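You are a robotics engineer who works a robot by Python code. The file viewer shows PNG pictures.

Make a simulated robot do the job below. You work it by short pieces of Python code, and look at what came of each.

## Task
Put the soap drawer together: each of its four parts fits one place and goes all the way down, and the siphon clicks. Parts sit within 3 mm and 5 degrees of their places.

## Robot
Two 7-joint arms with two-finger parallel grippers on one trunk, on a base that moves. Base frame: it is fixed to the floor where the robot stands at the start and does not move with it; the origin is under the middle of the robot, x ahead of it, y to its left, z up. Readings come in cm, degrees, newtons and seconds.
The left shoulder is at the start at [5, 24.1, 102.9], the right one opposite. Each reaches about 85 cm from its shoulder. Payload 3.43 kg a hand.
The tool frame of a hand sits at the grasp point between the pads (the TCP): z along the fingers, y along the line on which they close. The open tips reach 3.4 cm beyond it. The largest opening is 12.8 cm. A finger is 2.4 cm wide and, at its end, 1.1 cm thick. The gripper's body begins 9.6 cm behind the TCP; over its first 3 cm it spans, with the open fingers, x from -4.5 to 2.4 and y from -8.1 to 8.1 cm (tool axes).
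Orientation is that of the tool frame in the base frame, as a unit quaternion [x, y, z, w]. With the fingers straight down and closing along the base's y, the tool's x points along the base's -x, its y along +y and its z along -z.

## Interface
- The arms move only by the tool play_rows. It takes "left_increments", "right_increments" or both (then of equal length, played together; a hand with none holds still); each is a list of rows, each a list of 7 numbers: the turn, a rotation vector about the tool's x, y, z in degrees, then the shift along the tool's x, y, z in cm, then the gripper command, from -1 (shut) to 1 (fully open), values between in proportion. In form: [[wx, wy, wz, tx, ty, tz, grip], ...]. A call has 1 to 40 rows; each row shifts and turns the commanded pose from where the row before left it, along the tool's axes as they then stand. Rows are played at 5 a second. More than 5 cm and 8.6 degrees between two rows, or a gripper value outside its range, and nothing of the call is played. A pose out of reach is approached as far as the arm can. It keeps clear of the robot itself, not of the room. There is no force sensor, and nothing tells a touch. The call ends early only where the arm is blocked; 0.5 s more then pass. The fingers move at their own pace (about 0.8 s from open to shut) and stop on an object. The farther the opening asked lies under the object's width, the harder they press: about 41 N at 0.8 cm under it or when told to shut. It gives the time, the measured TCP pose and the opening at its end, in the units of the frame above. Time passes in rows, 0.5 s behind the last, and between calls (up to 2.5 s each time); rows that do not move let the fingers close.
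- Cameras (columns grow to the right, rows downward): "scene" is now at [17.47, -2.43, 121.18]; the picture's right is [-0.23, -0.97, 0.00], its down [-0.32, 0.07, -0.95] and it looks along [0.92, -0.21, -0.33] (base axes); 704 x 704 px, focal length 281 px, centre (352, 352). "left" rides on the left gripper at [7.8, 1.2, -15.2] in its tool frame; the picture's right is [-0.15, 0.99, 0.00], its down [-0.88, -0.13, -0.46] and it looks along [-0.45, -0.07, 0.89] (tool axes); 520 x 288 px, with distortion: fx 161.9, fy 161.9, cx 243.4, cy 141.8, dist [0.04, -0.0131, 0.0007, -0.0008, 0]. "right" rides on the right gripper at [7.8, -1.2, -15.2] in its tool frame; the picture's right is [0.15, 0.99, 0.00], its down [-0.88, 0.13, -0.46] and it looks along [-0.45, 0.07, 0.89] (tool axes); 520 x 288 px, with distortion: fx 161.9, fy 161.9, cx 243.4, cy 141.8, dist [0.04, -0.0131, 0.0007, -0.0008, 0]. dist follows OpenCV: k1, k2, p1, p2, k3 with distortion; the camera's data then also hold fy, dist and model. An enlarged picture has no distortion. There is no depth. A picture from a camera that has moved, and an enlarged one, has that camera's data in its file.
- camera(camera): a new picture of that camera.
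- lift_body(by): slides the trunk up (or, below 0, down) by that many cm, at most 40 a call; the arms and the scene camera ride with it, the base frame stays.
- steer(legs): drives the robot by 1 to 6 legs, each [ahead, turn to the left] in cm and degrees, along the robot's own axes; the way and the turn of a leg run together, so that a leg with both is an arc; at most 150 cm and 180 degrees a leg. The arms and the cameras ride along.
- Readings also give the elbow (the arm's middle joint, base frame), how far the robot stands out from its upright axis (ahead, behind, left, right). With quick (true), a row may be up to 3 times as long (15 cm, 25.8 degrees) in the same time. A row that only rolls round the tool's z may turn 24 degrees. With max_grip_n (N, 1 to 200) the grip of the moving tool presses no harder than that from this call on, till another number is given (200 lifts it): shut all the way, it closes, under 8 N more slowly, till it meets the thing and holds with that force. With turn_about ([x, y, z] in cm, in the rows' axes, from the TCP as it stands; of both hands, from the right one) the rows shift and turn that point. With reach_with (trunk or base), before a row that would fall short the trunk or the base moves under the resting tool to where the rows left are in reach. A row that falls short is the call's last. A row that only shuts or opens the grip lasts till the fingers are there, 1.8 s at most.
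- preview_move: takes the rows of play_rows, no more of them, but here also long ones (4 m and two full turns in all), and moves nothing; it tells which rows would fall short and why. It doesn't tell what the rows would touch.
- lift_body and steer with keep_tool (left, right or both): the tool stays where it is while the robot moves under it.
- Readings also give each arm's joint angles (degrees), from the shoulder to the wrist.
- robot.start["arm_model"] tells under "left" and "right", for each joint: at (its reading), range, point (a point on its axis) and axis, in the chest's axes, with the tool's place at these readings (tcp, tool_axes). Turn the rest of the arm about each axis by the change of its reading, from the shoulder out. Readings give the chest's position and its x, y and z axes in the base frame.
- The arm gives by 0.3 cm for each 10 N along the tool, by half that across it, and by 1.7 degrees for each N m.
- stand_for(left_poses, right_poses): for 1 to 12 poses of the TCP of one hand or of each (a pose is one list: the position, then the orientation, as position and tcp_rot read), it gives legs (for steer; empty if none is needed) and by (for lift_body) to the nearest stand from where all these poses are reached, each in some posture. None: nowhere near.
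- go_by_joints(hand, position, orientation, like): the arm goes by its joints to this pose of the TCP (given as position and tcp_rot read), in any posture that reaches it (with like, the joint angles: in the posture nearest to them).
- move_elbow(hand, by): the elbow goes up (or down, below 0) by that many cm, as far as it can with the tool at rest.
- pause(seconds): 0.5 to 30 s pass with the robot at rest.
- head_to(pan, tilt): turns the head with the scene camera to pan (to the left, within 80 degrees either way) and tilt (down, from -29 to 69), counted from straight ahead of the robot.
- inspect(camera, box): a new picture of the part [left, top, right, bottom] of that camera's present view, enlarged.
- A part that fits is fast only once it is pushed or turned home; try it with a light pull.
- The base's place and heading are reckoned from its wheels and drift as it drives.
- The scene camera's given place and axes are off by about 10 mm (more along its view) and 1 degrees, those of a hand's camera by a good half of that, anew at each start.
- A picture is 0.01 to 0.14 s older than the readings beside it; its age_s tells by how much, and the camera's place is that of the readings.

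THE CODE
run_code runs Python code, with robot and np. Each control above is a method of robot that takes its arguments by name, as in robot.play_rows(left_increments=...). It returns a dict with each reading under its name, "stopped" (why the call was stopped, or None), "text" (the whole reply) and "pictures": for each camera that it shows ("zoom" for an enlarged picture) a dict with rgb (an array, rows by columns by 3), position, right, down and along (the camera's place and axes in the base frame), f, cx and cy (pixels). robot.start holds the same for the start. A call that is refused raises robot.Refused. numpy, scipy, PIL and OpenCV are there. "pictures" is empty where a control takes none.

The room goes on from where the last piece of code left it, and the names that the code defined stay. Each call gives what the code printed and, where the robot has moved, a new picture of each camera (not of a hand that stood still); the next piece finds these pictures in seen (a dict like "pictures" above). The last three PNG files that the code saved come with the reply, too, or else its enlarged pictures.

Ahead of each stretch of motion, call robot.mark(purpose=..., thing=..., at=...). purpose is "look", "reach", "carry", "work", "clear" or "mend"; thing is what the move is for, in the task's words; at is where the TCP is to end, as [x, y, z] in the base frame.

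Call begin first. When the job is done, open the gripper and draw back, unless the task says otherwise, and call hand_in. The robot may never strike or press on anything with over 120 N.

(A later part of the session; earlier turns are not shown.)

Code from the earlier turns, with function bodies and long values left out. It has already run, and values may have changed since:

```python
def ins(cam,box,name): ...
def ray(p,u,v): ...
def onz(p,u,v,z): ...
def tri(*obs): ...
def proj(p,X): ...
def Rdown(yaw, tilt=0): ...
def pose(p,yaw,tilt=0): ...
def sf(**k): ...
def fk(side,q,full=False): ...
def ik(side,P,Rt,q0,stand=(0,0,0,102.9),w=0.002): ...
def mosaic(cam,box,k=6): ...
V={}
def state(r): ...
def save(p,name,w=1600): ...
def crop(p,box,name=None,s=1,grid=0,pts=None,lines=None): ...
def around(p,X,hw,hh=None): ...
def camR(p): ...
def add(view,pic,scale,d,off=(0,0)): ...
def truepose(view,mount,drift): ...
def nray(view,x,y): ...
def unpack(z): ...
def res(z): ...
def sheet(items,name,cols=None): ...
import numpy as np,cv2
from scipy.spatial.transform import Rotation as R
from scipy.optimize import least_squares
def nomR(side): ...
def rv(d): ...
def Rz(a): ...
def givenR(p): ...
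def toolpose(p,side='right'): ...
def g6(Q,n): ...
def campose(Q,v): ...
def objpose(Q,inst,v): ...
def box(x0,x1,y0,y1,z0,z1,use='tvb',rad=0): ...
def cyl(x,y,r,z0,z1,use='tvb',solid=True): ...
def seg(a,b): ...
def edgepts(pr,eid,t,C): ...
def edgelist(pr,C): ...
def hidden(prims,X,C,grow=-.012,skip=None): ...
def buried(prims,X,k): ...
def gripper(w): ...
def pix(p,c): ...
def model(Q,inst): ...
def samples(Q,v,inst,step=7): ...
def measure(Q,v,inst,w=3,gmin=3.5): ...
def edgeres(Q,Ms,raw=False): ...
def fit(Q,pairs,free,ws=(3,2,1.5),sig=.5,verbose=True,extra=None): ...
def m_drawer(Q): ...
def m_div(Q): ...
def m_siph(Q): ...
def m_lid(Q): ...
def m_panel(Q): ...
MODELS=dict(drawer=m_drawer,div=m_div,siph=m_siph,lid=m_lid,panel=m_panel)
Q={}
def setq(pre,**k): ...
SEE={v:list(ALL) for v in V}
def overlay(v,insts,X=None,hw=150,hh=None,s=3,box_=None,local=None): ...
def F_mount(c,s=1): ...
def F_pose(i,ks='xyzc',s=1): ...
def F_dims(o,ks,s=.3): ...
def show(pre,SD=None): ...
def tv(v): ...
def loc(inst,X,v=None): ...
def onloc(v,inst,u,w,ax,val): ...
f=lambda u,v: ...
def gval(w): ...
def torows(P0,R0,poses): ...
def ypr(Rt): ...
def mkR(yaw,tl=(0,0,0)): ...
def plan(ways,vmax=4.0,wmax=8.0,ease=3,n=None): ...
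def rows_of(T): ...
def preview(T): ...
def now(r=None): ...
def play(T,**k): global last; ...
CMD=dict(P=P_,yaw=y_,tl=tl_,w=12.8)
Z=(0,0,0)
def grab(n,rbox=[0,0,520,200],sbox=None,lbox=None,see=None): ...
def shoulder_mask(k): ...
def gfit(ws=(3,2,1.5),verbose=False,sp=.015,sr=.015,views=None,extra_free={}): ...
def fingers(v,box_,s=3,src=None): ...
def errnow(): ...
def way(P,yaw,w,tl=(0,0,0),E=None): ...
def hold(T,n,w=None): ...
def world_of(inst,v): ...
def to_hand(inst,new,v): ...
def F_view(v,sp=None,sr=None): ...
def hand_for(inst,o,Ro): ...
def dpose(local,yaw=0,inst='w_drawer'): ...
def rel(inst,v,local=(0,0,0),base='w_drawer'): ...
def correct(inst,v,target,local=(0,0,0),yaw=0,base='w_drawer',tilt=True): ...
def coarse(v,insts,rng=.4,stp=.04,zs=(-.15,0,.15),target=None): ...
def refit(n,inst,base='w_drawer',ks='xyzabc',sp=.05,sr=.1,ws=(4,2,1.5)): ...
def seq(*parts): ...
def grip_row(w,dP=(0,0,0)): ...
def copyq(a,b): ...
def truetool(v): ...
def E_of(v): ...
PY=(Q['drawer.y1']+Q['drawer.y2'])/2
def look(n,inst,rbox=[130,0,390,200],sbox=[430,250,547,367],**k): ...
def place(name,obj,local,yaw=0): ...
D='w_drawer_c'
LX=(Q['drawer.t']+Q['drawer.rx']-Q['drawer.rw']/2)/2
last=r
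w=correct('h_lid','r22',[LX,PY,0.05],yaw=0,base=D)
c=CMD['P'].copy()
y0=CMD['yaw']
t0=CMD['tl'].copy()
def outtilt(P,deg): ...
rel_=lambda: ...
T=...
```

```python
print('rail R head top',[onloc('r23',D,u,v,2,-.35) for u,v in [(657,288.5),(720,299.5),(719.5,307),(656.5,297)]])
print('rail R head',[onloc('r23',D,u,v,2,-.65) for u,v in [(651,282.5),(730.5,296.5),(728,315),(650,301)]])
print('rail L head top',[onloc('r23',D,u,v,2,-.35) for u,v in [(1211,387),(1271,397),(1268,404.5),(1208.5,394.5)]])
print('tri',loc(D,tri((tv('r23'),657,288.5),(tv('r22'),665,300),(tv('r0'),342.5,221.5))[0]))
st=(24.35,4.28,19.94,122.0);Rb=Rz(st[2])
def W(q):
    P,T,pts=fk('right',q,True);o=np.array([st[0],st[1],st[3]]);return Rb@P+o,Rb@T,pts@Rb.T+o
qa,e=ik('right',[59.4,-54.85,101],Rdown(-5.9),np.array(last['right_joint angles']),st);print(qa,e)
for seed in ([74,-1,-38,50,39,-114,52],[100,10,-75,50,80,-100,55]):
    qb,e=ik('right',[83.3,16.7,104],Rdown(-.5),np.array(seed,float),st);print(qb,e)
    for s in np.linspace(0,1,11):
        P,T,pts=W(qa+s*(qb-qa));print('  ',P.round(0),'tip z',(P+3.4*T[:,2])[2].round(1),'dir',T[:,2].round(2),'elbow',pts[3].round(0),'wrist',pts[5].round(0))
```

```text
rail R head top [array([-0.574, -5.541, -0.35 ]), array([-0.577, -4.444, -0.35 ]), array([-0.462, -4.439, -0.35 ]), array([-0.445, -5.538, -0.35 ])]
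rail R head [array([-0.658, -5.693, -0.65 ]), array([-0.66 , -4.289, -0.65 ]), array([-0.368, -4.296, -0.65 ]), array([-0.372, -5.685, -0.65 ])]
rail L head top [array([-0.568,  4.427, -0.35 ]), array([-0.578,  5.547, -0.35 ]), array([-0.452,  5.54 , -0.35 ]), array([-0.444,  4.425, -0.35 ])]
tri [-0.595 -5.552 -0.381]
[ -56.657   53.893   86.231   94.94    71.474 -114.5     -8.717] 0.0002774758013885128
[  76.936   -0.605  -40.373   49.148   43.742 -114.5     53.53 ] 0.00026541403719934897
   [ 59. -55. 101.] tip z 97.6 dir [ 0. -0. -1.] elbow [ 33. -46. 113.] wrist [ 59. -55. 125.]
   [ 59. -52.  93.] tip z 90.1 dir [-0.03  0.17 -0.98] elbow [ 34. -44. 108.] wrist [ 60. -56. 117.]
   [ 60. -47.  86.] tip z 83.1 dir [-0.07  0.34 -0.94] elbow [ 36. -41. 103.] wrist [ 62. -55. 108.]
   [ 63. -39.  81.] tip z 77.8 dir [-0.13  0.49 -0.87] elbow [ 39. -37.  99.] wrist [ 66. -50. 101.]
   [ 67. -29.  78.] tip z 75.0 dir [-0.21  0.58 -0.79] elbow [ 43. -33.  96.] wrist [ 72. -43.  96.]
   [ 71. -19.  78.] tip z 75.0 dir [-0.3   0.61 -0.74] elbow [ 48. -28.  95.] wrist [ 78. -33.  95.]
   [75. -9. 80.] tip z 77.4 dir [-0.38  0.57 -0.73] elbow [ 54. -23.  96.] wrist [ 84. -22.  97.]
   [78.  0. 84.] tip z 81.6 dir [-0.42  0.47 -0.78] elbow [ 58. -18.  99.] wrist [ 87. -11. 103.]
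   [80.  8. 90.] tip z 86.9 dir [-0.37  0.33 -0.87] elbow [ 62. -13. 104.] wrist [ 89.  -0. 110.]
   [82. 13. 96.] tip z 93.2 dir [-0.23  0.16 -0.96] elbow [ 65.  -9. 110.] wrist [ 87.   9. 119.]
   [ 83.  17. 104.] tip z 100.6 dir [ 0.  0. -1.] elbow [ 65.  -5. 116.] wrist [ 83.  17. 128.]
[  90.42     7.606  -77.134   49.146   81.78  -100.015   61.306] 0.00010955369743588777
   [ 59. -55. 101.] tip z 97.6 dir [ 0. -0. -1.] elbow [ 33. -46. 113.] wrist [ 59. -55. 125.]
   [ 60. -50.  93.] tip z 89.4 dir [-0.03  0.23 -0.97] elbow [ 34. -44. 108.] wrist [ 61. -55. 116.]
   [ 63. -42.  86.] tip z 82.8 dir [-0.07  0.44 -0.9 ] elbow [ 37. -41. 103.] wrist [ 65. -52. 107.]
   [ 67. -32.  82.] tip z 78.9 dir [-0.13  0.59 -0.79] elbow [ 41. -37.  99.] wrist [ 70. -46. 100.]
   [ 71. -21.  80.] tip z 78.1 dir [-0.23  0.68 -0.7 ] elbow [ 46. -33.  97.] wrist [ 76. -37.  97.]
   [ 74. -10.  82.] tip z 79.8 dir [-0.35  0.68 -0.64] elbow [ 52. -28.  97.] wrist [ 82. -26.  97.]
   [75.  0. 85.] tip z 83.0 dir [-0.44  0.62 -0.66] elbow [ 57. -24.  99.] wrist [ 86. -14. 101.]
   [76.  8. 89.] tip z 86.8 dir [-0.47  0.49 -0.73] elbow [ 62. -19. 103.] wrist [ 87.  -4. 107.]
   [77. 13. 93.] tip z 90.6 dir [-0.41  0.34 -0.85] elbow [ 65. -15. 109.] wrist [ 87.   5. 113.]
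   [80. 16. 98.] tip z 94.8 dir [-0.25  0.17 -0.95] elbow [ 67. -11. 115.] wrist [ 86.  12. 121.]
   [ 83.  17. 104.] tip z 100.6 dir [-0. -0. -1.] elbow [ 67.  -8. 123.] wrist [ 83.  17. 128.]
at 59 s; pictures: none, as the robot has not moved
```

```python
def iklow(P,Rt,q0,j6=-113):
    Rc=(R.from_matrix(Rb).inv()*Rt).as_matrix();Pc=Rb.T@(np.array(P)-[st[0],st[1],st[3]])
    def f(q):
        p,T=fk('right',q);return np.r_[p-Pc,20*R.from_matrix(T@Rc.T).as_rotvec(),.05*(q[5]-j6)]
    r=least_squares(f,q0);return r.x
def ikmin(P,Rt,q0):
    return ik('right',P,Rt,q0,st,w=.01)[0]
A=np.array([59.4,-54.85,98.5]);B=np.array([83.3,16.7,100])
for tilt in (0,15):
    q=np.array(last['right_joint angles']);qm=q.copy();print('tilt',tilt)
    for s in np.linspace(0,.6,13):
        P=A+s*(B-A);Rt=mkR(-5,outtilt(P,tilt));q=iklow(P,Rt,q);qm=ikmin(P,Rt,qm)
        print('  ',P.round(0),'low',q.round(0),W(q)[2][3].round(0),' lazy',qm.round(0),W(qm)[2][3].round(0))
```

```text
tilt 0
   [ 59. -55.  98.] low [ -52.   52.   82.   95.   68. -113.  -11.] [ 33. -45. 111.]  lazy [ -52.   52.   82.   95.   68. -113.  -11.] [ 33. -45. 111.]
   [ 61. -51.  99.] low [ -52.   52.   79.  101.   71. -113.   -3.] [ 33. -45. 111.]  lazy [ -50.   52.   79.  101.   70. -114.   -4.] [ 34. -45. 111.]
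   [ 62. -48.  99.] low [ -52.   53.   76.  107.   73. -113.    5.] [ 34. -46. 111.]  lazy [ -49.   53.   75.  107.   72. -114.    4.] [ 34. -45. 110.]
   [ 63. -44.  99.] low [ -50.   55.   72.  112.   75. -113.   12.] [ 35. -46. 111.]  lazy [ -48.   55.   71.  112.   74. -114.   12.] [ 35. -45. 111.]
   [ 64. -41.  99.] low [ -47.   58.   67.  115.   76. -113.   20.] [ 37. -46. 111.]  lazy [ -46.   58.   67.  115.   76. -113.   20.] [ 37. -46. 111.]
   [ 65. -37.  99.] low [ -42.   61.   61.  118.   77. -113.   27.] [ 39. -46. 111.]  lazy [ -45.   61.   63.  118.   78. -111.   28.] [ 39. -46. 112.]
   [ 67. -33.  99.] low [ -34.   64.   52.  121.   78. -113.   35.] [ 42. -46. 111.]  lazy [ -44.   67.   58.  121.   81. -108.   36.] [ 41. -46. 114.]
   [ 68. -30.  99.] low [ -23.   67.   40.  122.   79. -113.   42.] [ 44. -45. 111.]  lazy [ -43.   73.   53.  122.   84. -104.   44.] [ 44. -46. 116.]
   [ 69. -26.  99.] low [  -8.   69.   23.  122.   79. -113.   49.] [ 48. -44. 111.]  lazy [-44.  82.  49. 122.  87. -97.  51.] [ 47. -46. 119.]
   [ 70. -23.  99.] low [  10.   69.    5.  121.   79. -113.   55.] [ 51. -43. 111.]  lazy [-46.  91.  47. 121.  91. -91.  57.] [ 50. -45. 122.]
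   [ 71. -19.  99.] low [  26.   67.  -13.  120.   78. -113.   60.] [ 54. -41. 112.]  lazy [-49. 100.  47. 120.  95. -85.  62.] [ 53. -43. 125.]
   [ 73. -15.  99.] low [  40.   63.  -27.  117.   78. -113.   65.] [ 57. -38. 112.]  lazy [-53. 109.  49. 117.  98. -80.  66.] [ 56. -40. 128.]
   [ 74. -12.  99.] low [  49.   58.  -37.  114.   77. -113.   68.] [ 59. -36. 112.]  lazy [-56. 117.  51. 114. 100. -77.  69.] [ 59. -37. 130.]
tilt 15
   [ 59. -55.  98.] low [ -41.   42.   80.  111.   50. -113.  -13.] [ 32. -42. 105.]  lazy [ -53.   44.   81.  111.   58. -106.   -7.] [ 29. -44. 109.]
   [ 61. -51.  99.] low [ -42.   43.   77.  116.   53. -113.   -5.] [ 32. -43. 106.]  lazy [ -51.   44.   79.  116.   59. -107.   -1.] [ 30. -44. 109.]
   [ 62. -48.  99.] low [ -42.   44.   73.  121.   56. -113.    3.] [ 32. -43. 106.]  lazy [ -50.   45.   75.  121.   60. -108.    6.] [ 31. -44. 108.]
   [ 63. -44.  99.] low [ -42.   46.   70.  126.   58. -113.   11.] [ 33. -43. 106.]  lazy [ -48.   47.   72.  126.   61. -109.   13.] [ 32. -44. 108.]
   [ 64. -41.  99.] low [ -40.   48.   65.  129.   59. -113.   18.] [ 35. -44. 107.]  lazy [ -46.   50.   67.  129.   62. -109.   21.] [ 34. -44. 109.]
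   [ 65. -37.  99.] low [ -37.   51.   59.  132.   61. -113.   26.] [ 36. -44. 107.]  lazy [ -44.   53.   62.  132.   63. -109.   29.] [ 36. -45. 109.]
   [ 67. -33.  99.] low [ -32.   54.   52.  134.   62. -113.   34.] [ 39. -44. 107.]  lazy [ -41.   58.   57.  134.   65. -107.   37.] [ 38. -45. 110.]
   [ 68. -30.  99.] low [ -25.   57.   43.  135.   62. -113.   41.] [ 42. -44. 107.]  lazy [ -39.   64.   51.  135.   67. -104.   45.] [ 41. -46. 112.]
   [ 69. -26.  99.] low [ -15.   60.   32.  135.   62. -113.   48.] [ 45. -43. 107.]  lazy [-37.  71.  45. 135.  70. -99.  54.] [ 44. -46. 114.]
   [ 70. -23.  99.] low [  -3.   61.   18.  134.   62. -113.   54.] [ 48. -42. 107.]  lazy [-37.  81.  40. 134.  73. -92.  63.] [ 47. -46. 118.]
   [ 71. -19.  99.] low [  10.   60.    4.  133.   62. -113.   59.] [ 51. -41. 107.]  lazy [-39.  92.  39. 133.  77. -83.  70.] [ 50. -45. 123.]
   [ 73. -15.  99.] low [  22.   58.   -9.  131.   61. -113.   64.] [ 54. -39. 107.]  lazy [-44. 103.  40. 131.  80. -75.  77.] [ 54. -43. 127.]
   [ 74. -12.  99.] low [  32.   54.  -19.  127.   60. -113.   67.] [ 56. -36. 107.]  lazy [-48. 112.  43. 127.  83. -70.  81.] [ 57. -40. 129.]
at 59 s; pictures: none, as the robot has not moved
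```

```python
def lazy(q,pts,n=12,show_=3):
    for (Pa,ya),(Pb,yb) in zip(pts[:-1],pts[1:]):
        for i in range(1,n+1):
            s=i/n;P=np.array(Pa)+s*(np.array(Pb)-np.array(Pa));q,e=ik('right',P,Rdown(ya+s*(yb-ya)),q,st,w=.01)
            if i%show_==0: print('   ',P.round(0),q.round(0),round(e,2),'elbow',W(q)[2][3].round(0))
    return q
M=np.array([68.8,-26.7,99])
q=iklow(M,Rdown(-4),np.array([-10,69,25,122,79,-113,49.]),-110);print(q)
q=lazy(q,[(M,-4),([83.3,16.7,101],-.5),([83.3,16.7,95.3],-.5)],12,3)
print('carry');q=lazy(q,[([83.3,16.7,95.3],-.5),([82,13,100],-5),([68,-20,102],-55),([51,-52.3,101],-96),([51,-52.3,95],-96)],12,4)
```

```text
[ -14.169   71.048   27.514  122.006   80.356 -110.      47.401]
    [ 72. -16. 100.] [  38.   62.  -24.  117.   77. -114.   62.] 0.02 elbow [ 57. -38. 111.]
    [ 76.  -5. 100.] [  60.   46.  -46.  104.   73. -114.   69.] 0.01 elbow [ 64. -30. 112.]
    [ 80.   6. 100.] [  69.   26.  -54.   84.   67. -113.   68.] 0.01 elbow [ 67. -19. 113.]
    [ 83.  17. 101.] [  80.    5.  -59.   50.   62. -106.   59.] 0.02 elbow [ 67.  -7. 117.]
    [ 83.  17. 100.] [  78.    5.  -59.   51.   61. -104.   59.] 0.0 elbow [ 66.  -7. 117.]
    [83. 17. 98.] [  77.    5.  -60.   51.   61. -103.   59.] 0.0 elbow [ 66.  -7. 116.]
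    [83. 17. 97.] [  76.    5.  -60.   50.   60. -102.   59.] 0.0 elbow [ 66.  -7. 115.]
    [83. 17. 95.] [  74.    5.  -61.   50.   60. -100.   58.] 0.0 elbow [ 66.  -8. 115.]
carry
    [83. 15. 97.] [  74.    8.  -60.   56.   61. -103.   62.] 0.0 elbow [ 66.  -9. 115.]
    [82. 14. 98.] [  75.   11.  -58.   60.   62. -106.   65.] 0.0 elbow [ 67. -10. 115.]
    [ 82.  13. 100.] [  75.   13.  -57.   65.   63. -108.   67.] 0.0 elbow [ 67. -12. 115.]
    [ 77.   2. 101.] [  66.   34.  -52.   95.   71. -114.   92.] 0.0 elbow [ 66. -23. 112.]
    [ 73.  -9. 101.] [  58.   56.  -44.  115.   81. -113.  108.] 0.0 elbow [ 61. -34. 113.]
    [ 68. -20. 102.] [ 48.  86. -39. 126.  93. -99. 114.] 0.01 elbow [ 51. -44. 121.]
    [ 62. -31. 102.] [ 52. 119. -57. 131. 103. -78. 104.] 0.01 elbow [ 37. -46. 131.]
    [ 57. -42. 101.] [ 58. 137. -74. 125. 106. -72.  91.] 0.0 elbow [ 28. -44. 134.]
    [ 51. -52. 101.] [ 62. 145. -85. 110. 108. -72.  80.] 0.0 elbow [ 24. -42. 133.]
    [ 51. -52.  99.] [ 63. 143. -88. 110. 106. -69.  80.] 0.0 elbow [ 24. -43. 133.]
    [ 51. -52.  97.] [ 64. 142. -92. 110. 104. -66.  81.] 0.0 elbow [ 25. -43. 132.]
    [ 51. -52.  95.] [ 65. 140. -95. 110. 102. -64.  82.] 0.0 elbow [ 25. -44. 132.]
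at 59 s; pictures: none, as the robot has not moved
```

```python
c=CMD['P'].copy();y0=CMD['yaw'];t0=CMD['tl'].copy()
robot.mark(purpose='clear',thing='purple lid',at=list(map(float,c+[0,0,4.2])))
r=play(seq(lambda:grip_row(5.4,(0,0,.12)),lambda:plan([(c+[0,0,4],y0,t0,5.4)],vmax=2.5,ease=1)))
place('w_lid_c','lid',[LX,PY,.28],0);PLACED=['w_div_c','w_siph_c','w_lid_c']
look(24,None,rbox=[110,0,400,200],sbox=[440,260,557,377])
fit(Q,[(k,'w_lid_c') for k in['r24','s24']],F_pose('w_lid_c','xyzabc',.15),ws=(3,2,1.5));print(rel('w_lid_c',0,base=D))
robot.mark(purpose='reach',thing='front panel',at=[83.3,16.7,95.3])
T=plan([(np.array([68.8,-27.0,98.8]),-4,Z,4.8)],vmax=4.6,ease=2);preview(T)
r=play(T);print(r['right_elbow'])
sheet([overlay('r24',['w_lid_c',D],hw=420,hh=450,s=.9),overlay('s24',['w_lid_c',D],hw=170,hh=130,s=3,local=[6,0,0])],'a.png')
```

```text
rows 4 stopped None clock 59.7 width 5.4 joints [-51.7, 51.8, 81.5, 95.4, 67.6, -113.7, -10.2] chest [24.41, 4.26, 122.13]
  cmd [ 59.408 -54.867  98.316] -5.86 [0.17  0.352 0.   ]  at [ 59.443 -54.834  98.703] -5.73 [-0.188  0.119  0.   ]  err [0.035 0.032 0.387] read [59.48, -54.66, 98.63]
coarse r24 [ 7.717 -0.08   0.08  -0.15 ]
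r24/w_drawer_c n242 0.22
e_r24 x=-0.068 y=0.051 z=-0.079 a=0.052 b=0.042 c=-0.006
coarse s24 [ 7.694 -0.    -0.     0.   ]
s24/w_drawer_c n224 0.12
e_s24 x=0.023 y=-0.017 z=-0.000 a=0.011 b=0.005 c=-0.005
r24/w_lid_c n182 0.25; s24/w_lid_c n34 0.06
(array([ 7.472, -1.527,  0.321]), np.float64(0.13), array([-0.012,  0.035,  0.   ]))
9 every row is in reach
rows 9 stopped None clock 62.2 width 4.81 joints [-42.9, 80.0, 48.7, 122.0, 86.3, -98.6, 48.3] chest [24.27, 4.27, 121.98]
  cmd [ 68.8 -27.   98.8] -4.0 [0. 0. 0.]  at [ 68.818 -26.935  98.89 ] -4.0 [-0.444 -0.03  -0.   ]  err [0.018 0.065 0.09 ] read [68.65, -27.08, 98.97]
[45.84, -46.37, 118.15]
at 62 s; pictures: scene, right, a.png
```

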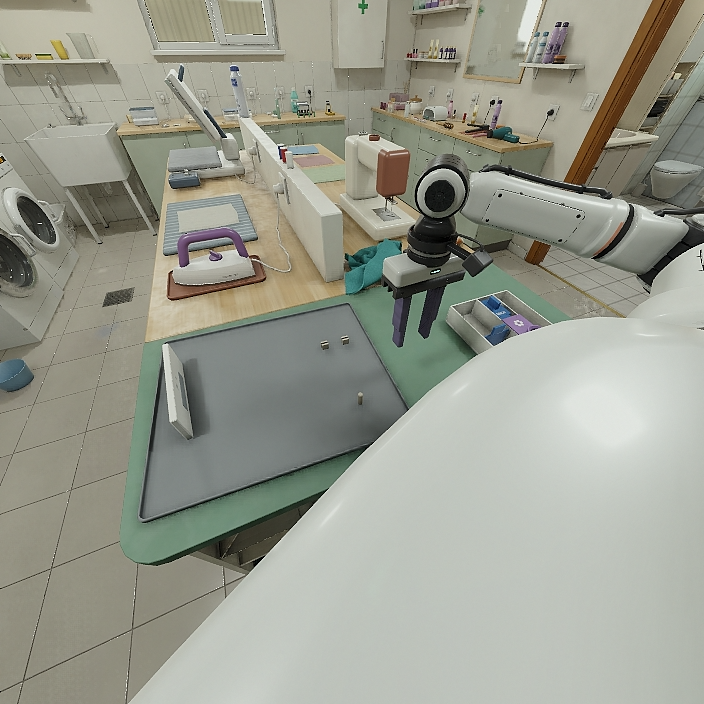

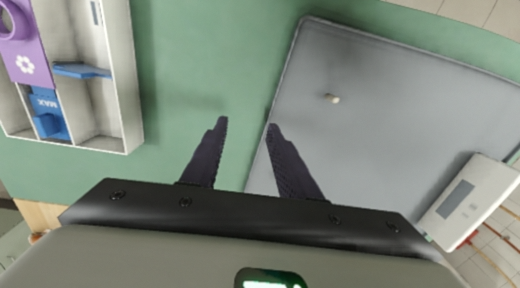

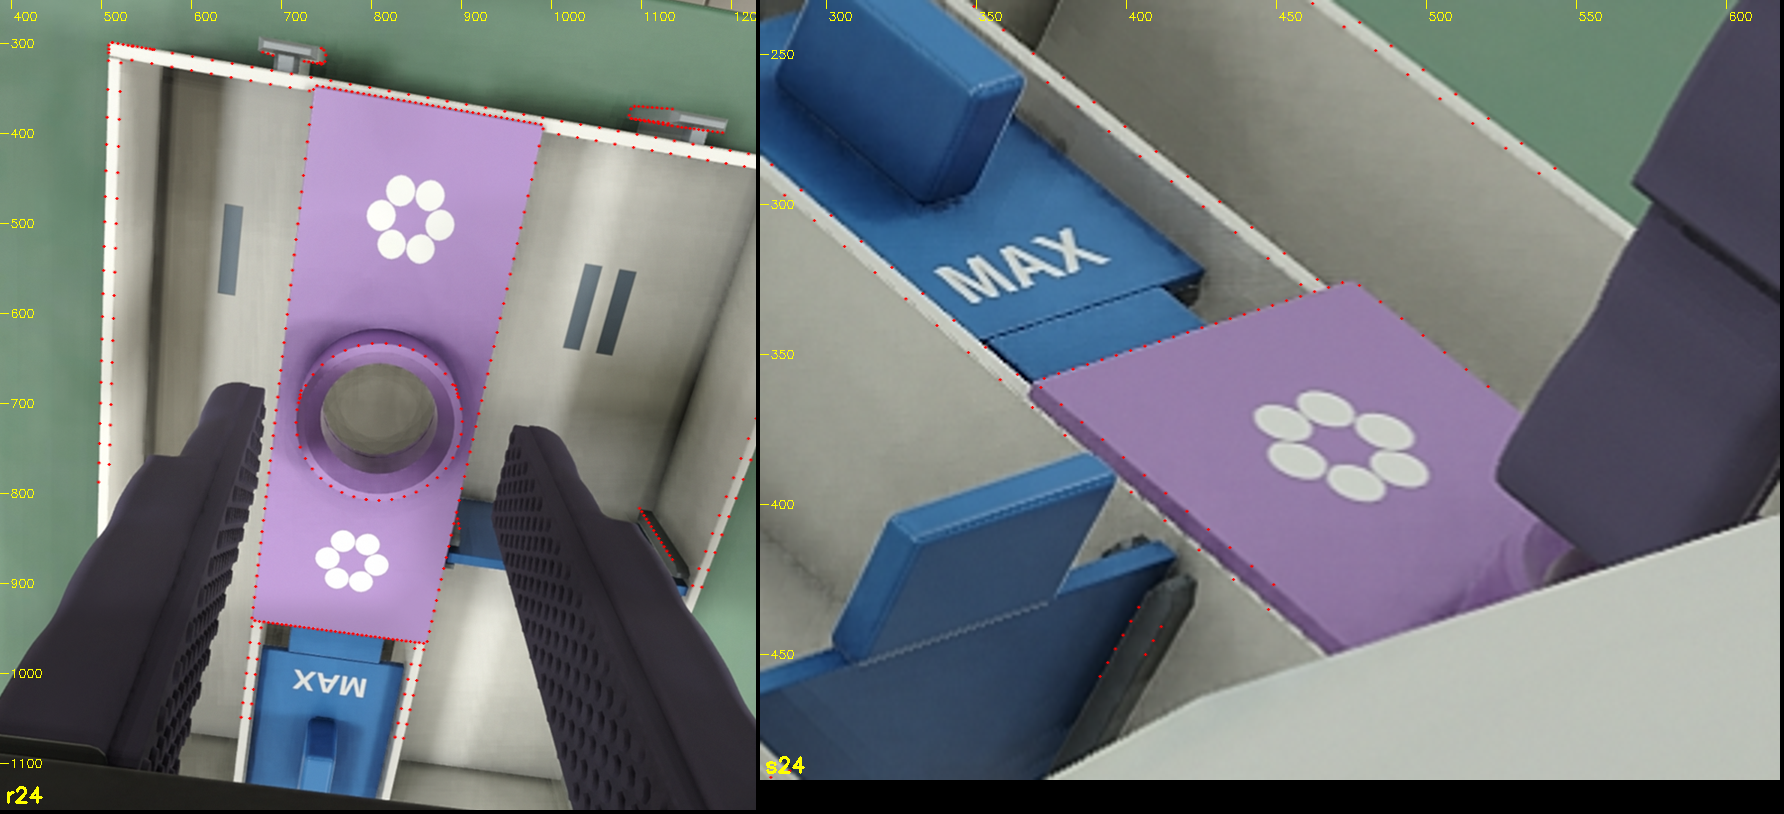

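```python
grab(25,rbox=[0,0,174,170],see=[D]+PLACED)
save(V['r25'],'a.png',1100)
r=robot.move_elbow(hand='right',by=-7);last=r;print(r['stopped'],r['right_joint angles'],r['right_elbow'],r['right_position'],r['clock']);print(errnow())
T=plan([(np.array([81.5,10.5,101.5]),-1,Z,4.2),(np.array([83.3,16.75,100.3]),-.5,Z,4)],vmax=4.2,ease=2);preview(T)
```

```text
None [-11.6, 68.4, 26.6, 121.8, 78.1, -112.6, 46.0] [46.97, -44.17, 111.55] [68.88, -27.05, 98.95] 63.5
(array([0.07 , 0.01 , 0.043]), np.float64(-0.004755215740544827), array([-0.236, -0.187, -0.   ]))
14 right hand would fall short: row 10, 11, 12, 13, 14 (row 10: joint 1, 2 at its end (1 is at the shoulder); short by 2.5 cm and 0.0 degrees; another posture of the arm reaches the last pose; with reach_with the robot looks for a place from which the rows are in reach)
at 64 s; pictures: scene, a.png
```

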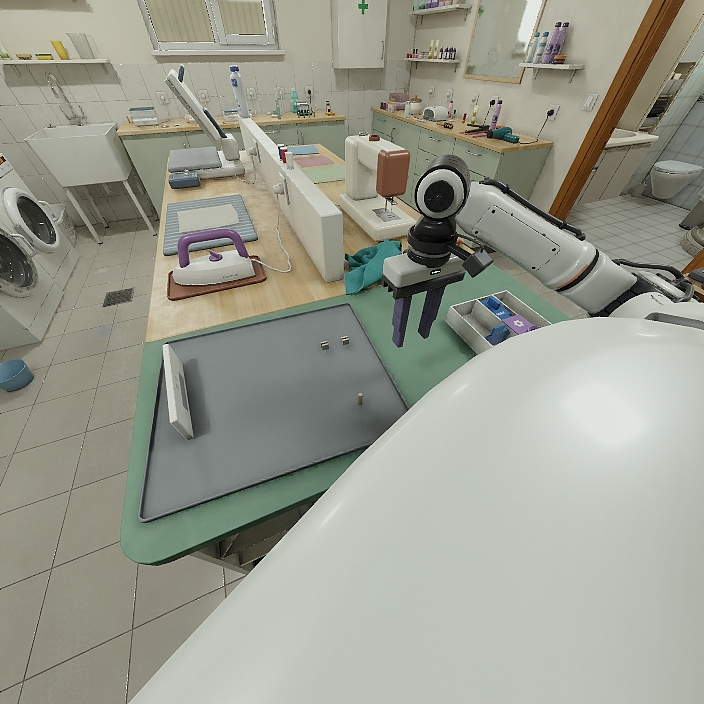

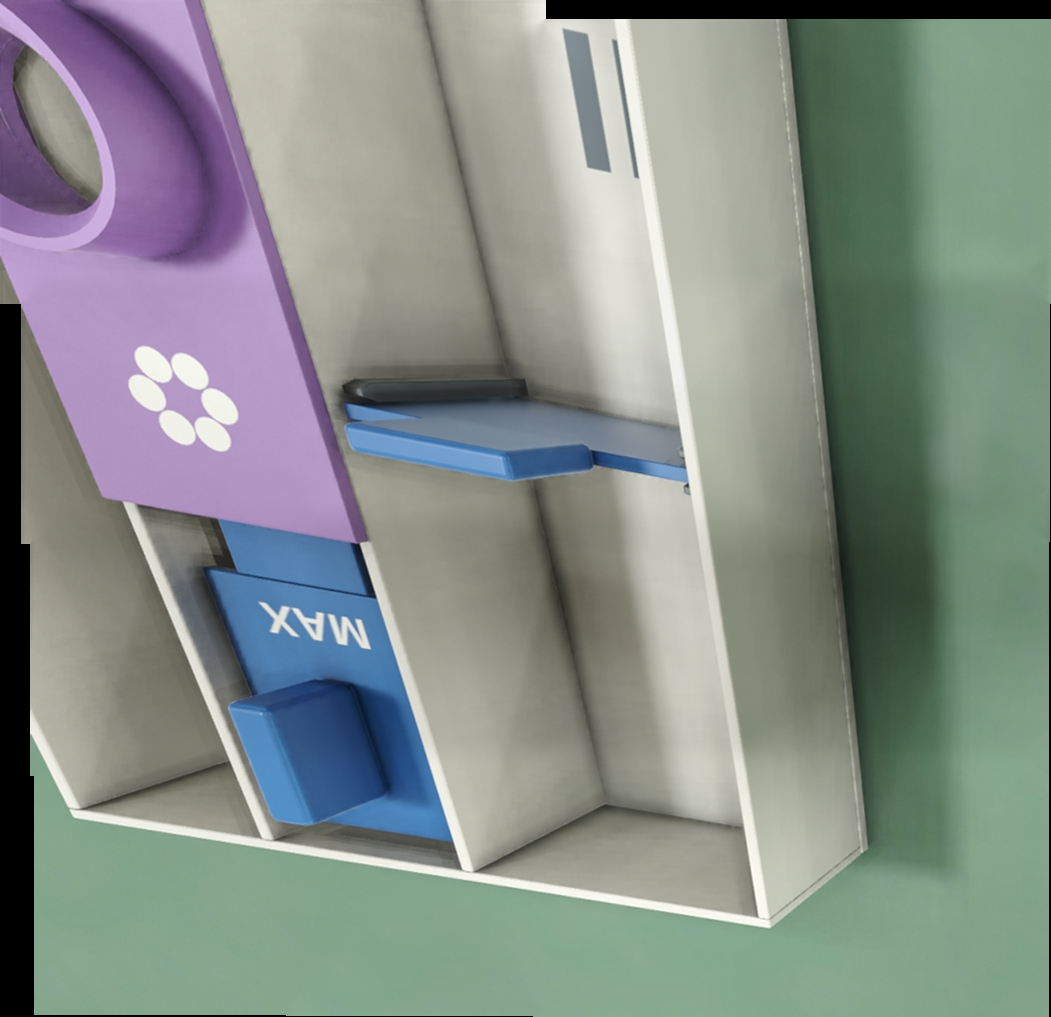

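```python
def pv(T):
    t=robot.preview_move(right_increments=rows_of(T))['text'];return '%d %s'%(len(T),t[:110])
F=(np.array([83.3,16.75,100.3]),-.5,Z,4);G=(np.array([81.5,10.5,101]),-1,Z,4.2)
for name,ws,k in [('slow',[G,F],dict(vmax=1.6)),
 ('low',[(np.array([71.5,-17,94.5]),-3,Z,4.5),G,F],dict(vmax=3)),
 ('y first',[(np.array([68.8,-15,98.8]),-3,Z,4.5),G,F],dict(vmax=3)),
 ('x first',[(np.array([78,-23,98.8]),-3,Z,4.5),G,F],dict(vmax=3)),
 ('tilt',[(np.array([74,-17,98.8]),-3,outtilt([74,-17],15),4.5),G,F],dict(vmax=3)),
 ('tilt up',[(np.array([76,-17,104]),-3,outtilt([74,-17],20),4.5),G,F],dict(vmax=3)),
 ('up',[(np.array([72,-17,104]),-3,Z,4.5),G,F],dict(vmax=3)),
 ('yaw-',[(np.array([72,-17,98.8]),-25,Z,4.5),G,F],dict(vmax=3)),
 ('yaw+',[(np.array([72,-17,98.8]),20,Z,4.5),G,F],dict(vmax=3))]:
    print(name,pv(plan(ws,ease=2,**k)))
```

```text
slow 31 right hand would fall short: row 22, 23, 24, 25, 26, 27, 28, 29, 30, 31 (row 22: joint 1, 2 at its end (1 is a
low 19 right hand would fall short: row 13, 14, 15, 16, 17, 18, 19 (row 13: joint 1, 2 at its end (1 is at the should
y first 18 right hand would fall short: row 13, 14, 15, 16, 17, 18 (row 13: joint 1, 2 at its end (1 is at the shoulder);
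x first 19 right hand would fall short: row 14, 15, 16, 17, 18, 19 (row 14: joint 1, 2 at its end (1 is at the shoulder);
tilt 18 right hand would fall short: row 13, 14, 15, 16, 17, 18 (row 13: joint 1, 2 at its end (1 is at the shoulder);
tilt up 19 right hand would fall short: row 14, 15, 16, 17, 18, 19 (row 14: joint 1, 2 at its end (1 is at the shoulder);
up 18 right hand would fall short: row 13, 14, 15, 16, 17, 18 (row 13: joint 1, 2 at its end (1 is at the shoulder);
yaw- 18 right hand would fall short: row 13, 14, 15, 16, 17, 18 (row 13: joint 1, 2 at its end (1 is at the shoulder);
yaw+ 18 right hand would fall short: row 13, 14, 15, 16, 17, 18 (row 13: joint 1, 2 at its end (1 is at the shoulder);
at 64 s; pictures: scene
```

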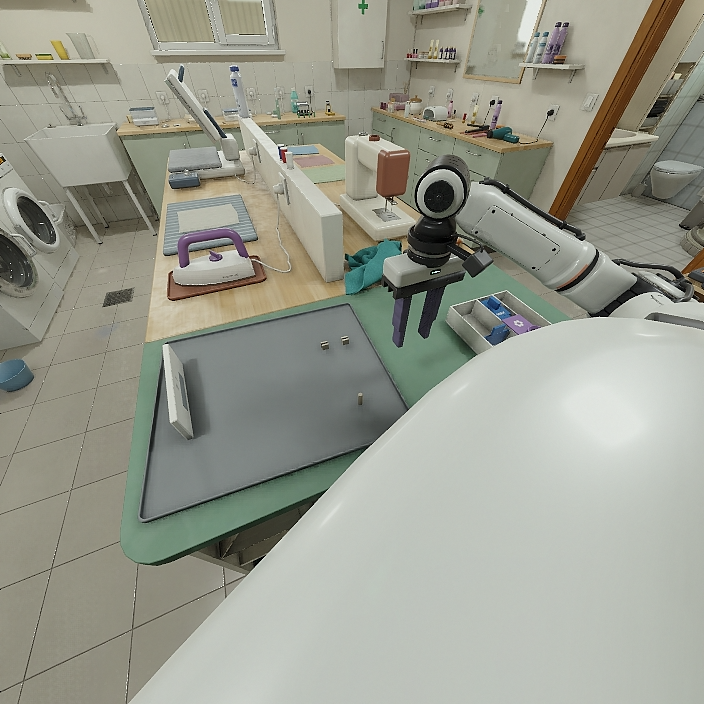

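```python
qa=np.array(last['right_joint angles'])
for tgt,j6 in [([72,-16,100],-113),([74,-11,101],-113),([76,-5,101],-112),([80,6,102],-112),([83.3,16.75,101],-113),([83.3,16.75,105],-113)]:
    qb=iklow(tgt,Rdown(-2),np.array([55,50,-40,105,75,j6,65.]),j6);print(tgt,qb.round(1))
    L=[W(qa+s*(qb-qa)) for s in np.linspace(0,1,21)]
    zs=[(P+3.4*T[:,2])[2] for P,T,_ in L];i=int(np.argmin(zs));print('    lowest tip',round(min(zs),1),'at',L[i][0].round(0),'dir',L[i][1][:,2].round(2),'elbow min z',min(l[2][3][2] for l in L).round(0))
```

```text
[72, -16, 100] [  39.5   64.5  -26.1  118.2   79.5 -113.    62.1]
    lowest tip 95.1 at [ 70. -23.  98.] dir [-0.01  0.03 -1.  ] elbow min z 110.0
[74, -11, 101] [  55.6   57.6  -41.8  112.4   79.6 -113.    67.1]
    lowest tip 94.6 at [ 70. -22.  98.] dir [-0.03  0.07 -1.  ] elbow min z 109.0
[76, -5, 101] [  64.8   47.8  -51.7  104.4   77.6 -112.    70.5]
    lowest tip 93.5 at [ 72. -18.  97.] dir [-0.07  0.13 -0.99] elbow min z 108.0
[80, 6, 102] [  73.5   27.1  -57.2   82.5   70.8 -112.    69.3]
    lowest tip 91.1 at [ 74. -15.  94.] dir [-0.13  0.23 -0.96] elbow min z 105.0
[83.3, 16.75, 101] [  72.7   -1.3  -37.9   50.1   39.2 -113.    53.8]
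    lowest tip 86.3 at [ 80. -10.  89.] dir [-0.15  0.34 -0.93] elbow min z 101.0
[83.3, 16.75, 105] [  80.1    1.2  -46.6   48.4   51.3 -113.    57.1]
    lowest tip 88.1 at [ 79. -11.  91.] dir [-0.17  0.36 -0.92] elbow min z 102.0
at 64 s; pictures: none, as the robot has not moved
```

```python
tg=[76,-5,101]
r=robot.go_by_joints(hand='right',position=tg,orientation=list(map(float,Rdown(-2).as_quat())),like=[64.8,47.8,-51.7,104.4,77.6,-112,70.5]);last=r
print(r['stopped'],r['right_joint angles'],r['right_elbow'],r['right_position'],r['clock'],r['right_gripper_width'])
CMD.update(P=np.array(tg,float),yaw=-2.,tl=np.zeros(3));print(errnow())
T=plan([(np.array([81.8,11.5,101.3]),-1,Z,4.2),F],vmax=4.2,ease=2);print(pv(T))
```

```text
None [64.9, 48.1, -51.9, 104.5, 77.8, -111.7, 70.6] [63.97, -30.5, 113.78] [76.06, -5.1, 100.86] 66.5 4.81
(array([ 0.093,  0.   , -0.041]), np.float64(-0.2966817655976115), array([ 0.128, -0.05 ,  0.   ]))
8 every row is in reach
at 66 s; pictures: scene, right
```

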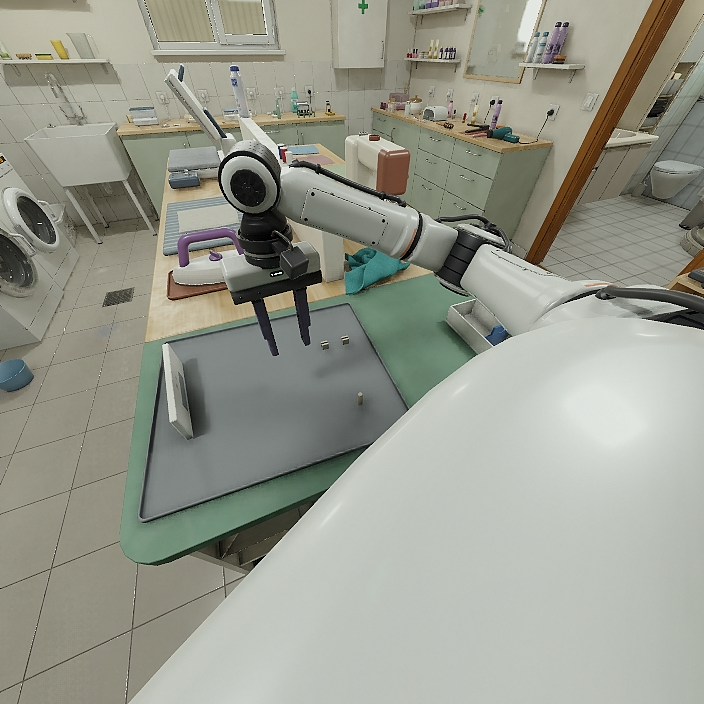

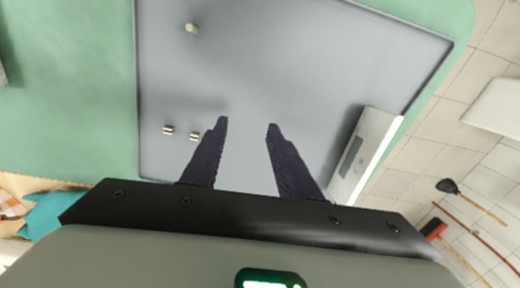

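```python
show('w_panel');show('panel')
Pp=dpose([-1.3,0,1.65+2.15],0,D)[0];print(Pp)
TT=seq(lambda:T,lambda:plan([(np.array([83.3,16.75,95.3]),-.5,Z,3)],vmax=4,ease=0),
  lambda:plan([(np.array([82.5,15,99]),-3,Z,0),(np.array([68,-20,102]),-55,Z,0),(Pp+[0,0,5.6],-95.9,Z,0)],vmax=4.8,wmax=8.4,ease=0),lambda:plan([(Pp,-95.9,Z,0)],vmax=3,ease=0))
print(robot.preview_move(right_increments=rows_of(TT))['text'],len(TT))
grab(26,rbox=[300,80,430,215],see=['w_panel'])
r=play(T)
grab(27,rbox=[170,0,345,200],sbox=[130,300,250,460],lbox=[170,80,257,176],see=['w_panel'])
refit(27,None,base=['w_panel'])
sheet([overlay('r27',['w_panel'],hw=150,hh=480,s=1.3,local=[0,1,0]),overlay('s27',['w_panel'],hw=180,hh=330,s=1.5,local=[0,0,-3])],'a.png')
```

```text
w_panel x=83.334 y=16.700 z=93.203 c=89.502
panel t=1.177 L=19.928 H=6.642 cd=0.670 cc=0.146 cy=4.966 cw=2.105 cb=-6.319 cz=-1.589
[ 50.918 -52.329  94.766]
every row is in reach 29
rows 8 stopped None clock 68.4 width 4.08 joints [84.2, 7.4, -71.9, 49.9, 74.6, -99.5, 60.8] chest [24.3, 4.35, 122.18]
  cmd [ 83.3   16.75 100.3 ] -0.5 [0. 0. 0.]  at [ 83.365  16.638 100.434] -0.73 [-0.01   0.335  0.   ]  err [ 0.065 -0.112  0.134] read [83.36, 16.66, 100.43]
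coarse r27 [ 7.486 -0.12  -0.     0.15 ]
r27/w_panel n152 0.67
e_r27 x=-0.091 y=0.014 z=0.097 a=-0.029 b=0.069 c=0.143
coarse s27 [ 7.098 -0.    -0.     0.   ]
s27/w_panel n107 0.09
e_s27 x=-0.031 y=-0.006 z=0.009 a=0.009 b=-0.021 c=-0.005
coarse l27 [ 7.683  0.08   0.24  -0.15 ]
l27/w_panel n83 0.20
e_l27 x=-0.002 y=0.133 z=-0.059 a=0.079 b=0.020 c=0.017
at 68 s; pictures: scene, right, a.png
```

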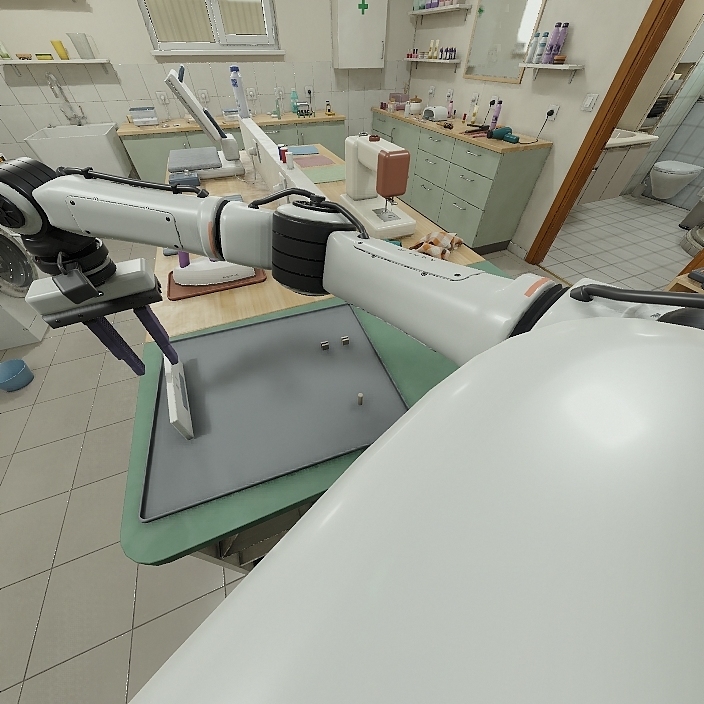

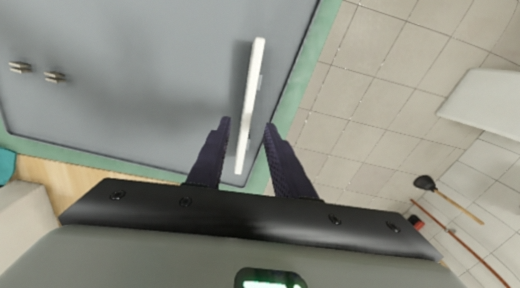

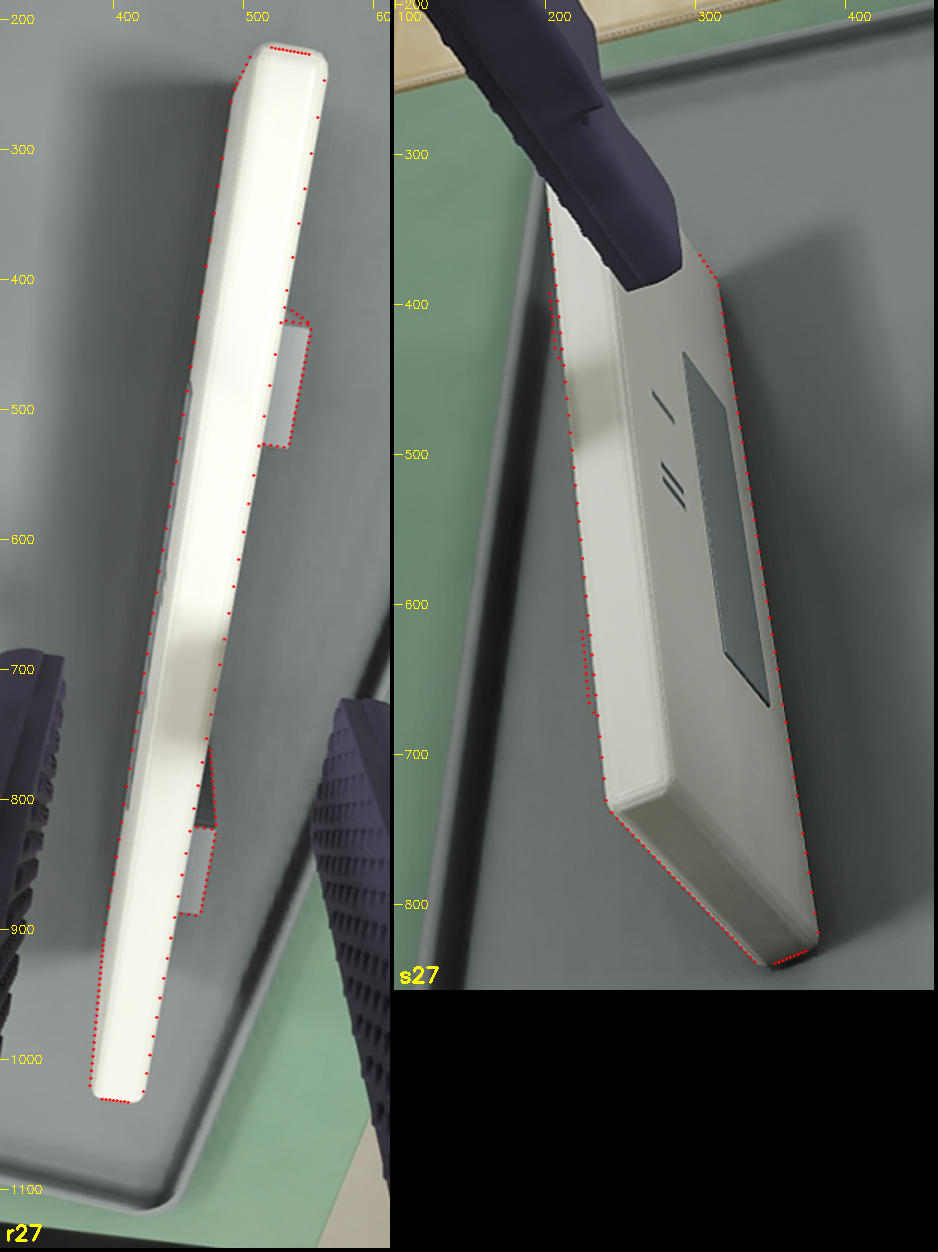

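```python
refit(26,None,base=['w_panel'])
pv_=[v for v in V if 'w_panel' in SEE.get(v,[]) and v not in('r18','r0','l0','r4','r3','r19','r20','r21')]
def m_panel(Q):
    q=lambda n:Q['panel.'+n]
    B=[box(-q('t')/2,q('t')/2,-q('L')/2,q('L')/2,-q('H'),0,'tvb',q('rad'))]
    for s in(1,-1): B.append(box(q('t')/2,q('t')/2+q('cd'),q('cc')+s*q('cy')-q('cw')/2,q('cc')+s*q('cy')+q('cw')/2,q('cb'),q('cz'),'tv'))
    return B
MODELS['panel']=m_panel
setq('panel',rad=.2,L=20.0,cc=0,cy=4.99,cz=-1.65)
free={**F_pose('w_panel','xyzc',.1),**F_dims('panel','t L H rad cd cc cy cw cz',.15)}
for v in pv_: free.update(F_view(v))
SD=fit(Q,[(v,i) for v in pv_ for i in SEE[v] if i in('w_panel','w_drawer','w_siph','w_lid','w_div')],free,ws=(5,3,2,1.5),verbose=False);show('panel',SD);show('w_panel',SD);show('e_r27')
print(np.median(np.abs(edgeres(Q,measure(Q,'r27','w_panel',3),True))))
sheet([overlay('r27',['w_panel'],hw=60,hh=80,s=4,local=l) for l in [(0,9.5,0),(.7,5,-1.6),(.7,-5,-1.6),(0,-9.5,0)]]+[overlay('l2',['w_panel'],hw=40,hh=50,s=6,local=l) for l in [(.7,5,-3),(.7,-5,-3)]]+[overlay('s2',['w_panel'],hw=60,hh=75,s=4,local=(.5,5,-1))],'a.png',4)
```

```text
coarse r26 [ 6.558 -0.4   -0.16   0.15 ]
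r26/w_panel n74 0.04
e_r26 x=-0.051 y=-0.005 z=0.005 a=-0.019 b=0.076 c=-0.024
panel t=1.205(0.01) L=20.020(0.01) H=6.776(0.01) cd=0.643(0.00) cc=0.019(0.01) cy=4.982(0.01) cw=2.099(0.01) cb=-6.319 cz=-1.899(0.03) rad=0.329(0.02)
w_panel x=83.312(0.01) y=16.703(0.00) z=93.254(0.01) c=89.495(0.01)
e_r27 x=-0.087 y=-0.017 z=0.074 a=-0.007 b=0.056 c=0.117
0.19863869622300862
at 68 s; pictures: a.png
```

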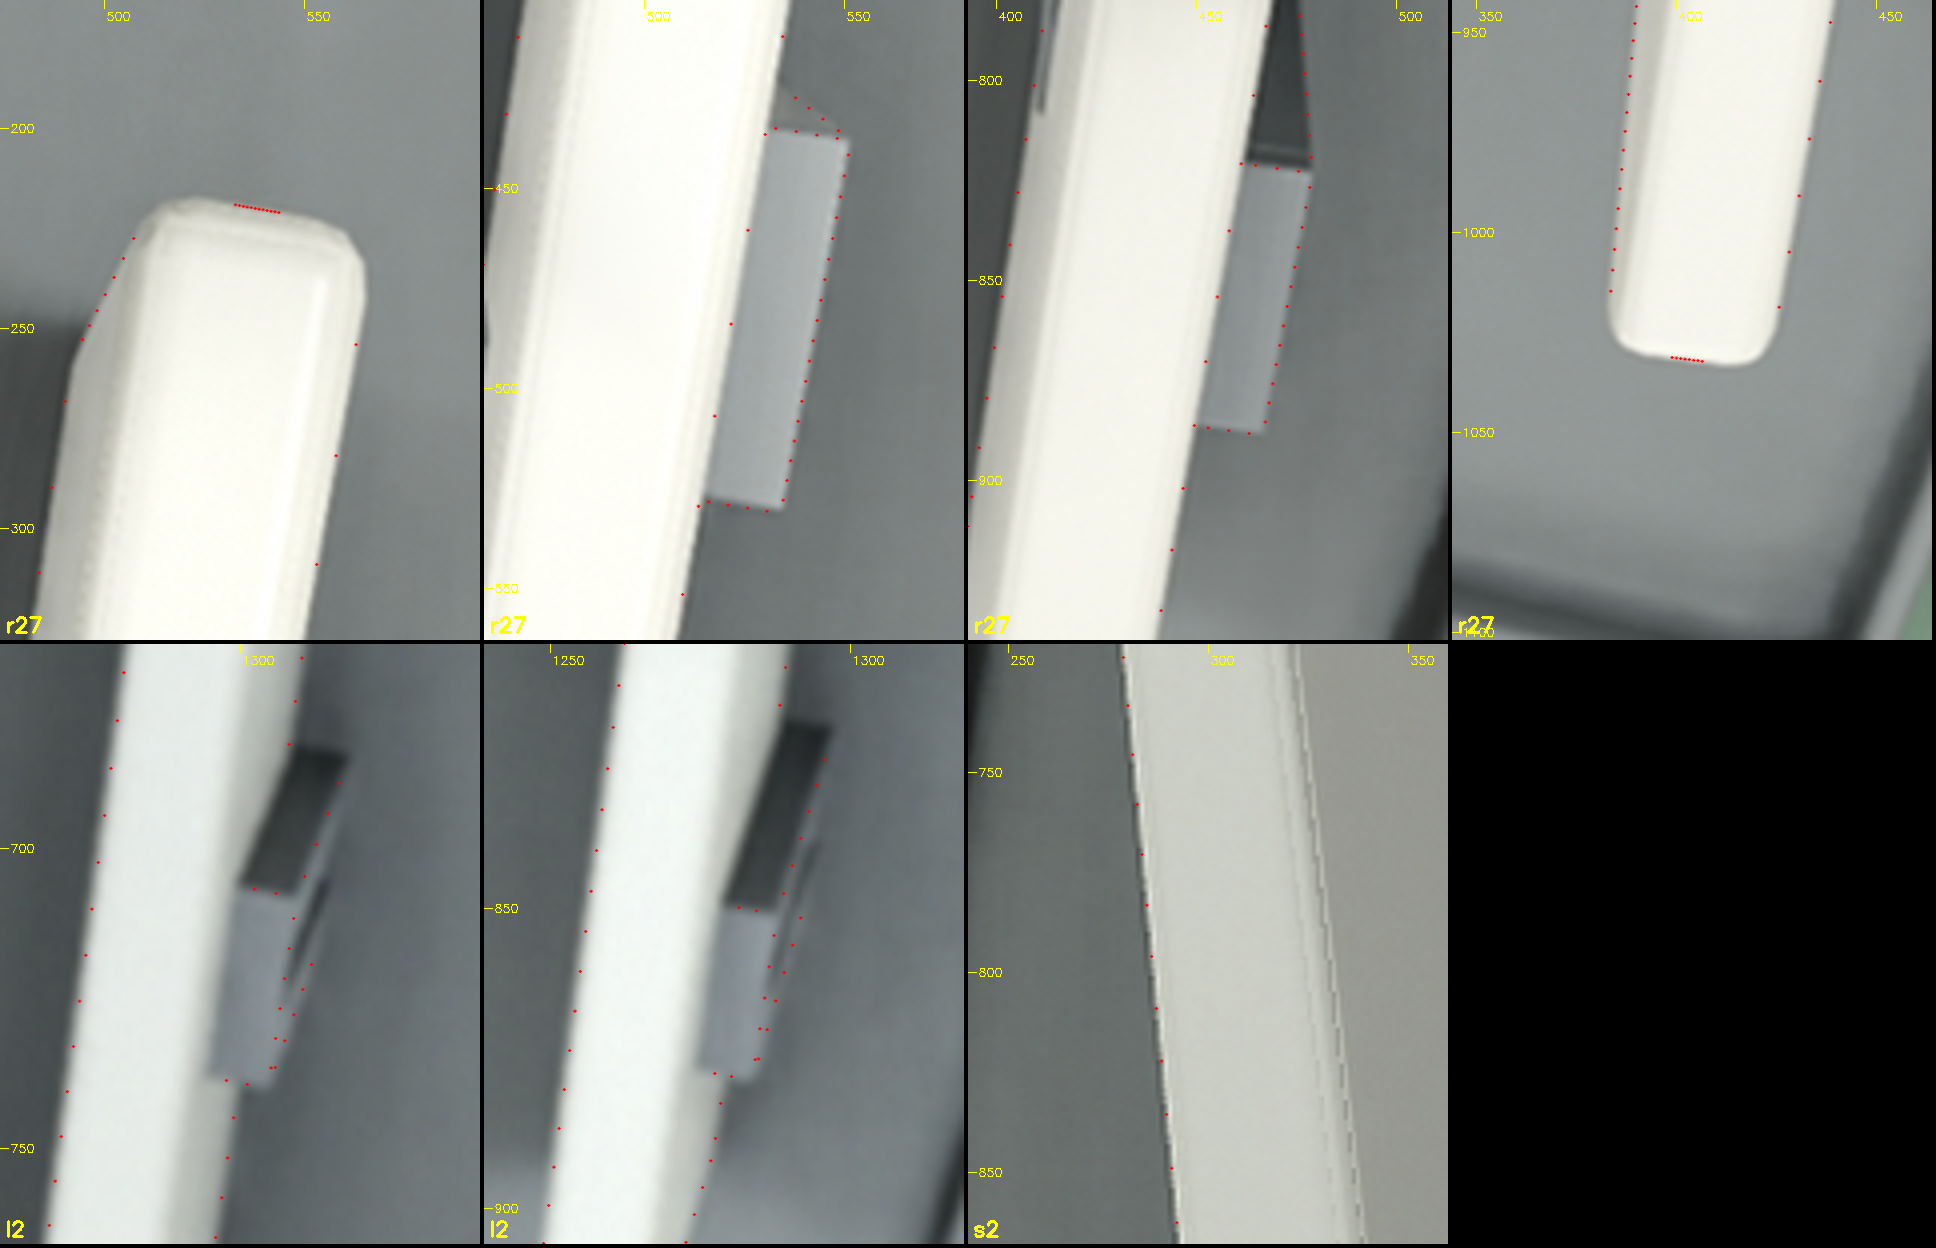

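```python
setq('h_panel',x=0,y=.045,z=-2.15,a=0,b=0,c=90)
P1,y1,tl1=hand_for('h_panel',*objpose(Q,'w_panel',0));print(P1,y1,tl1,E_of('r27'))
T=plan([way(P1,y1,3.0,tl1,E=E_of('r27'))],vmax=1.6,ease=2)
T=hold(T,1);T=hold(T,1,0);print(pv(T))
robot.mark(purpose='reach',thing='front panel',at=list(map(float,P1)))
r=play(T,max_grip_n=200)
grab(28,rbox=[170,0,345,200],sbox=[130,300,250,460],lbox=[170,80,257,176],see=['h_panel'])
copyq('e_s27','e_s28');copyq('e_l27','e_l28')
coarse('r28',['h_panel'],target='h_panel',zs=(0,),rng=.2,stp=.02)
fit(Q,[('r28','h_panel')],F_pose('h_panel','xyzabc',.1),ws=(4,2,1.5));show('h_panel')
fit(Q,[(k,'h_panel') for k in('r28','s28','l28')],{**F_pose('h_panel','xyzabc',.1),**F_view('r28')},ws=(4,2,1.5));show('h_panel');show('e_r28');print(world_of('h_panel','r28'))
sheet([overlay('r28',['h_panel'],hw=150,hh=480,s=1.1,local=[0,1.5,0]),overlay('s28',['h_panel'],hw=180,hh=330,s=1.5,local=[0,0,-3])],'a.png')
```

```text
[83.311 16.658 95.404] -0.5047334989860032 [0. 0. 0.] (array([-0.039, -0.115,  0.2  ]), np.float64(-0.11292573147474627), array([-0.017,  0.391,  0.   ]))
8 every row is in reach
rows 8 stopped None clock 70.5 width 1.11 joints [79.1, 7.9, -73.1, 50.9, 71.4, -94.5, 61.0] chest [24.3, 4.32, 122.18]
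  cmd [83.351 16.773 95.204] -0.39 [ 0.017 -0.391  0.   ]  at [83.397 16.717 95.192] -0.67 [ 0.069 -0.655  0.   ]  err [ 0.046 -0.056 -0.013] read [83.37, 16.69, 95.28]
coarse r28 [ 7.456  0.08  -0.     0.   ]
r28/h_panel n86 0.15
h_panel x=-0.079 y=0.051 z=-2.053 a=0.148 b=0.022 c=90.116
r28/h_panel n86 0.27; s28/h_panel n107 0.09; l28/h_panel n51 0.17
h_panel x=-0.059 y=0.038 z=-2.012 a=0.592 b=-0.167 c=90.134
e_r28 x=-0.025 y=-0.077 z=0.064 a=-0.011 b=0.037 c=0.042
(array([83.324, 16.683, 93.237]), np.float64(89.50559197925116), array([ 0.231, -0.027,  0.   ]))
at 71 s; pictures: scene, right, a.png
```

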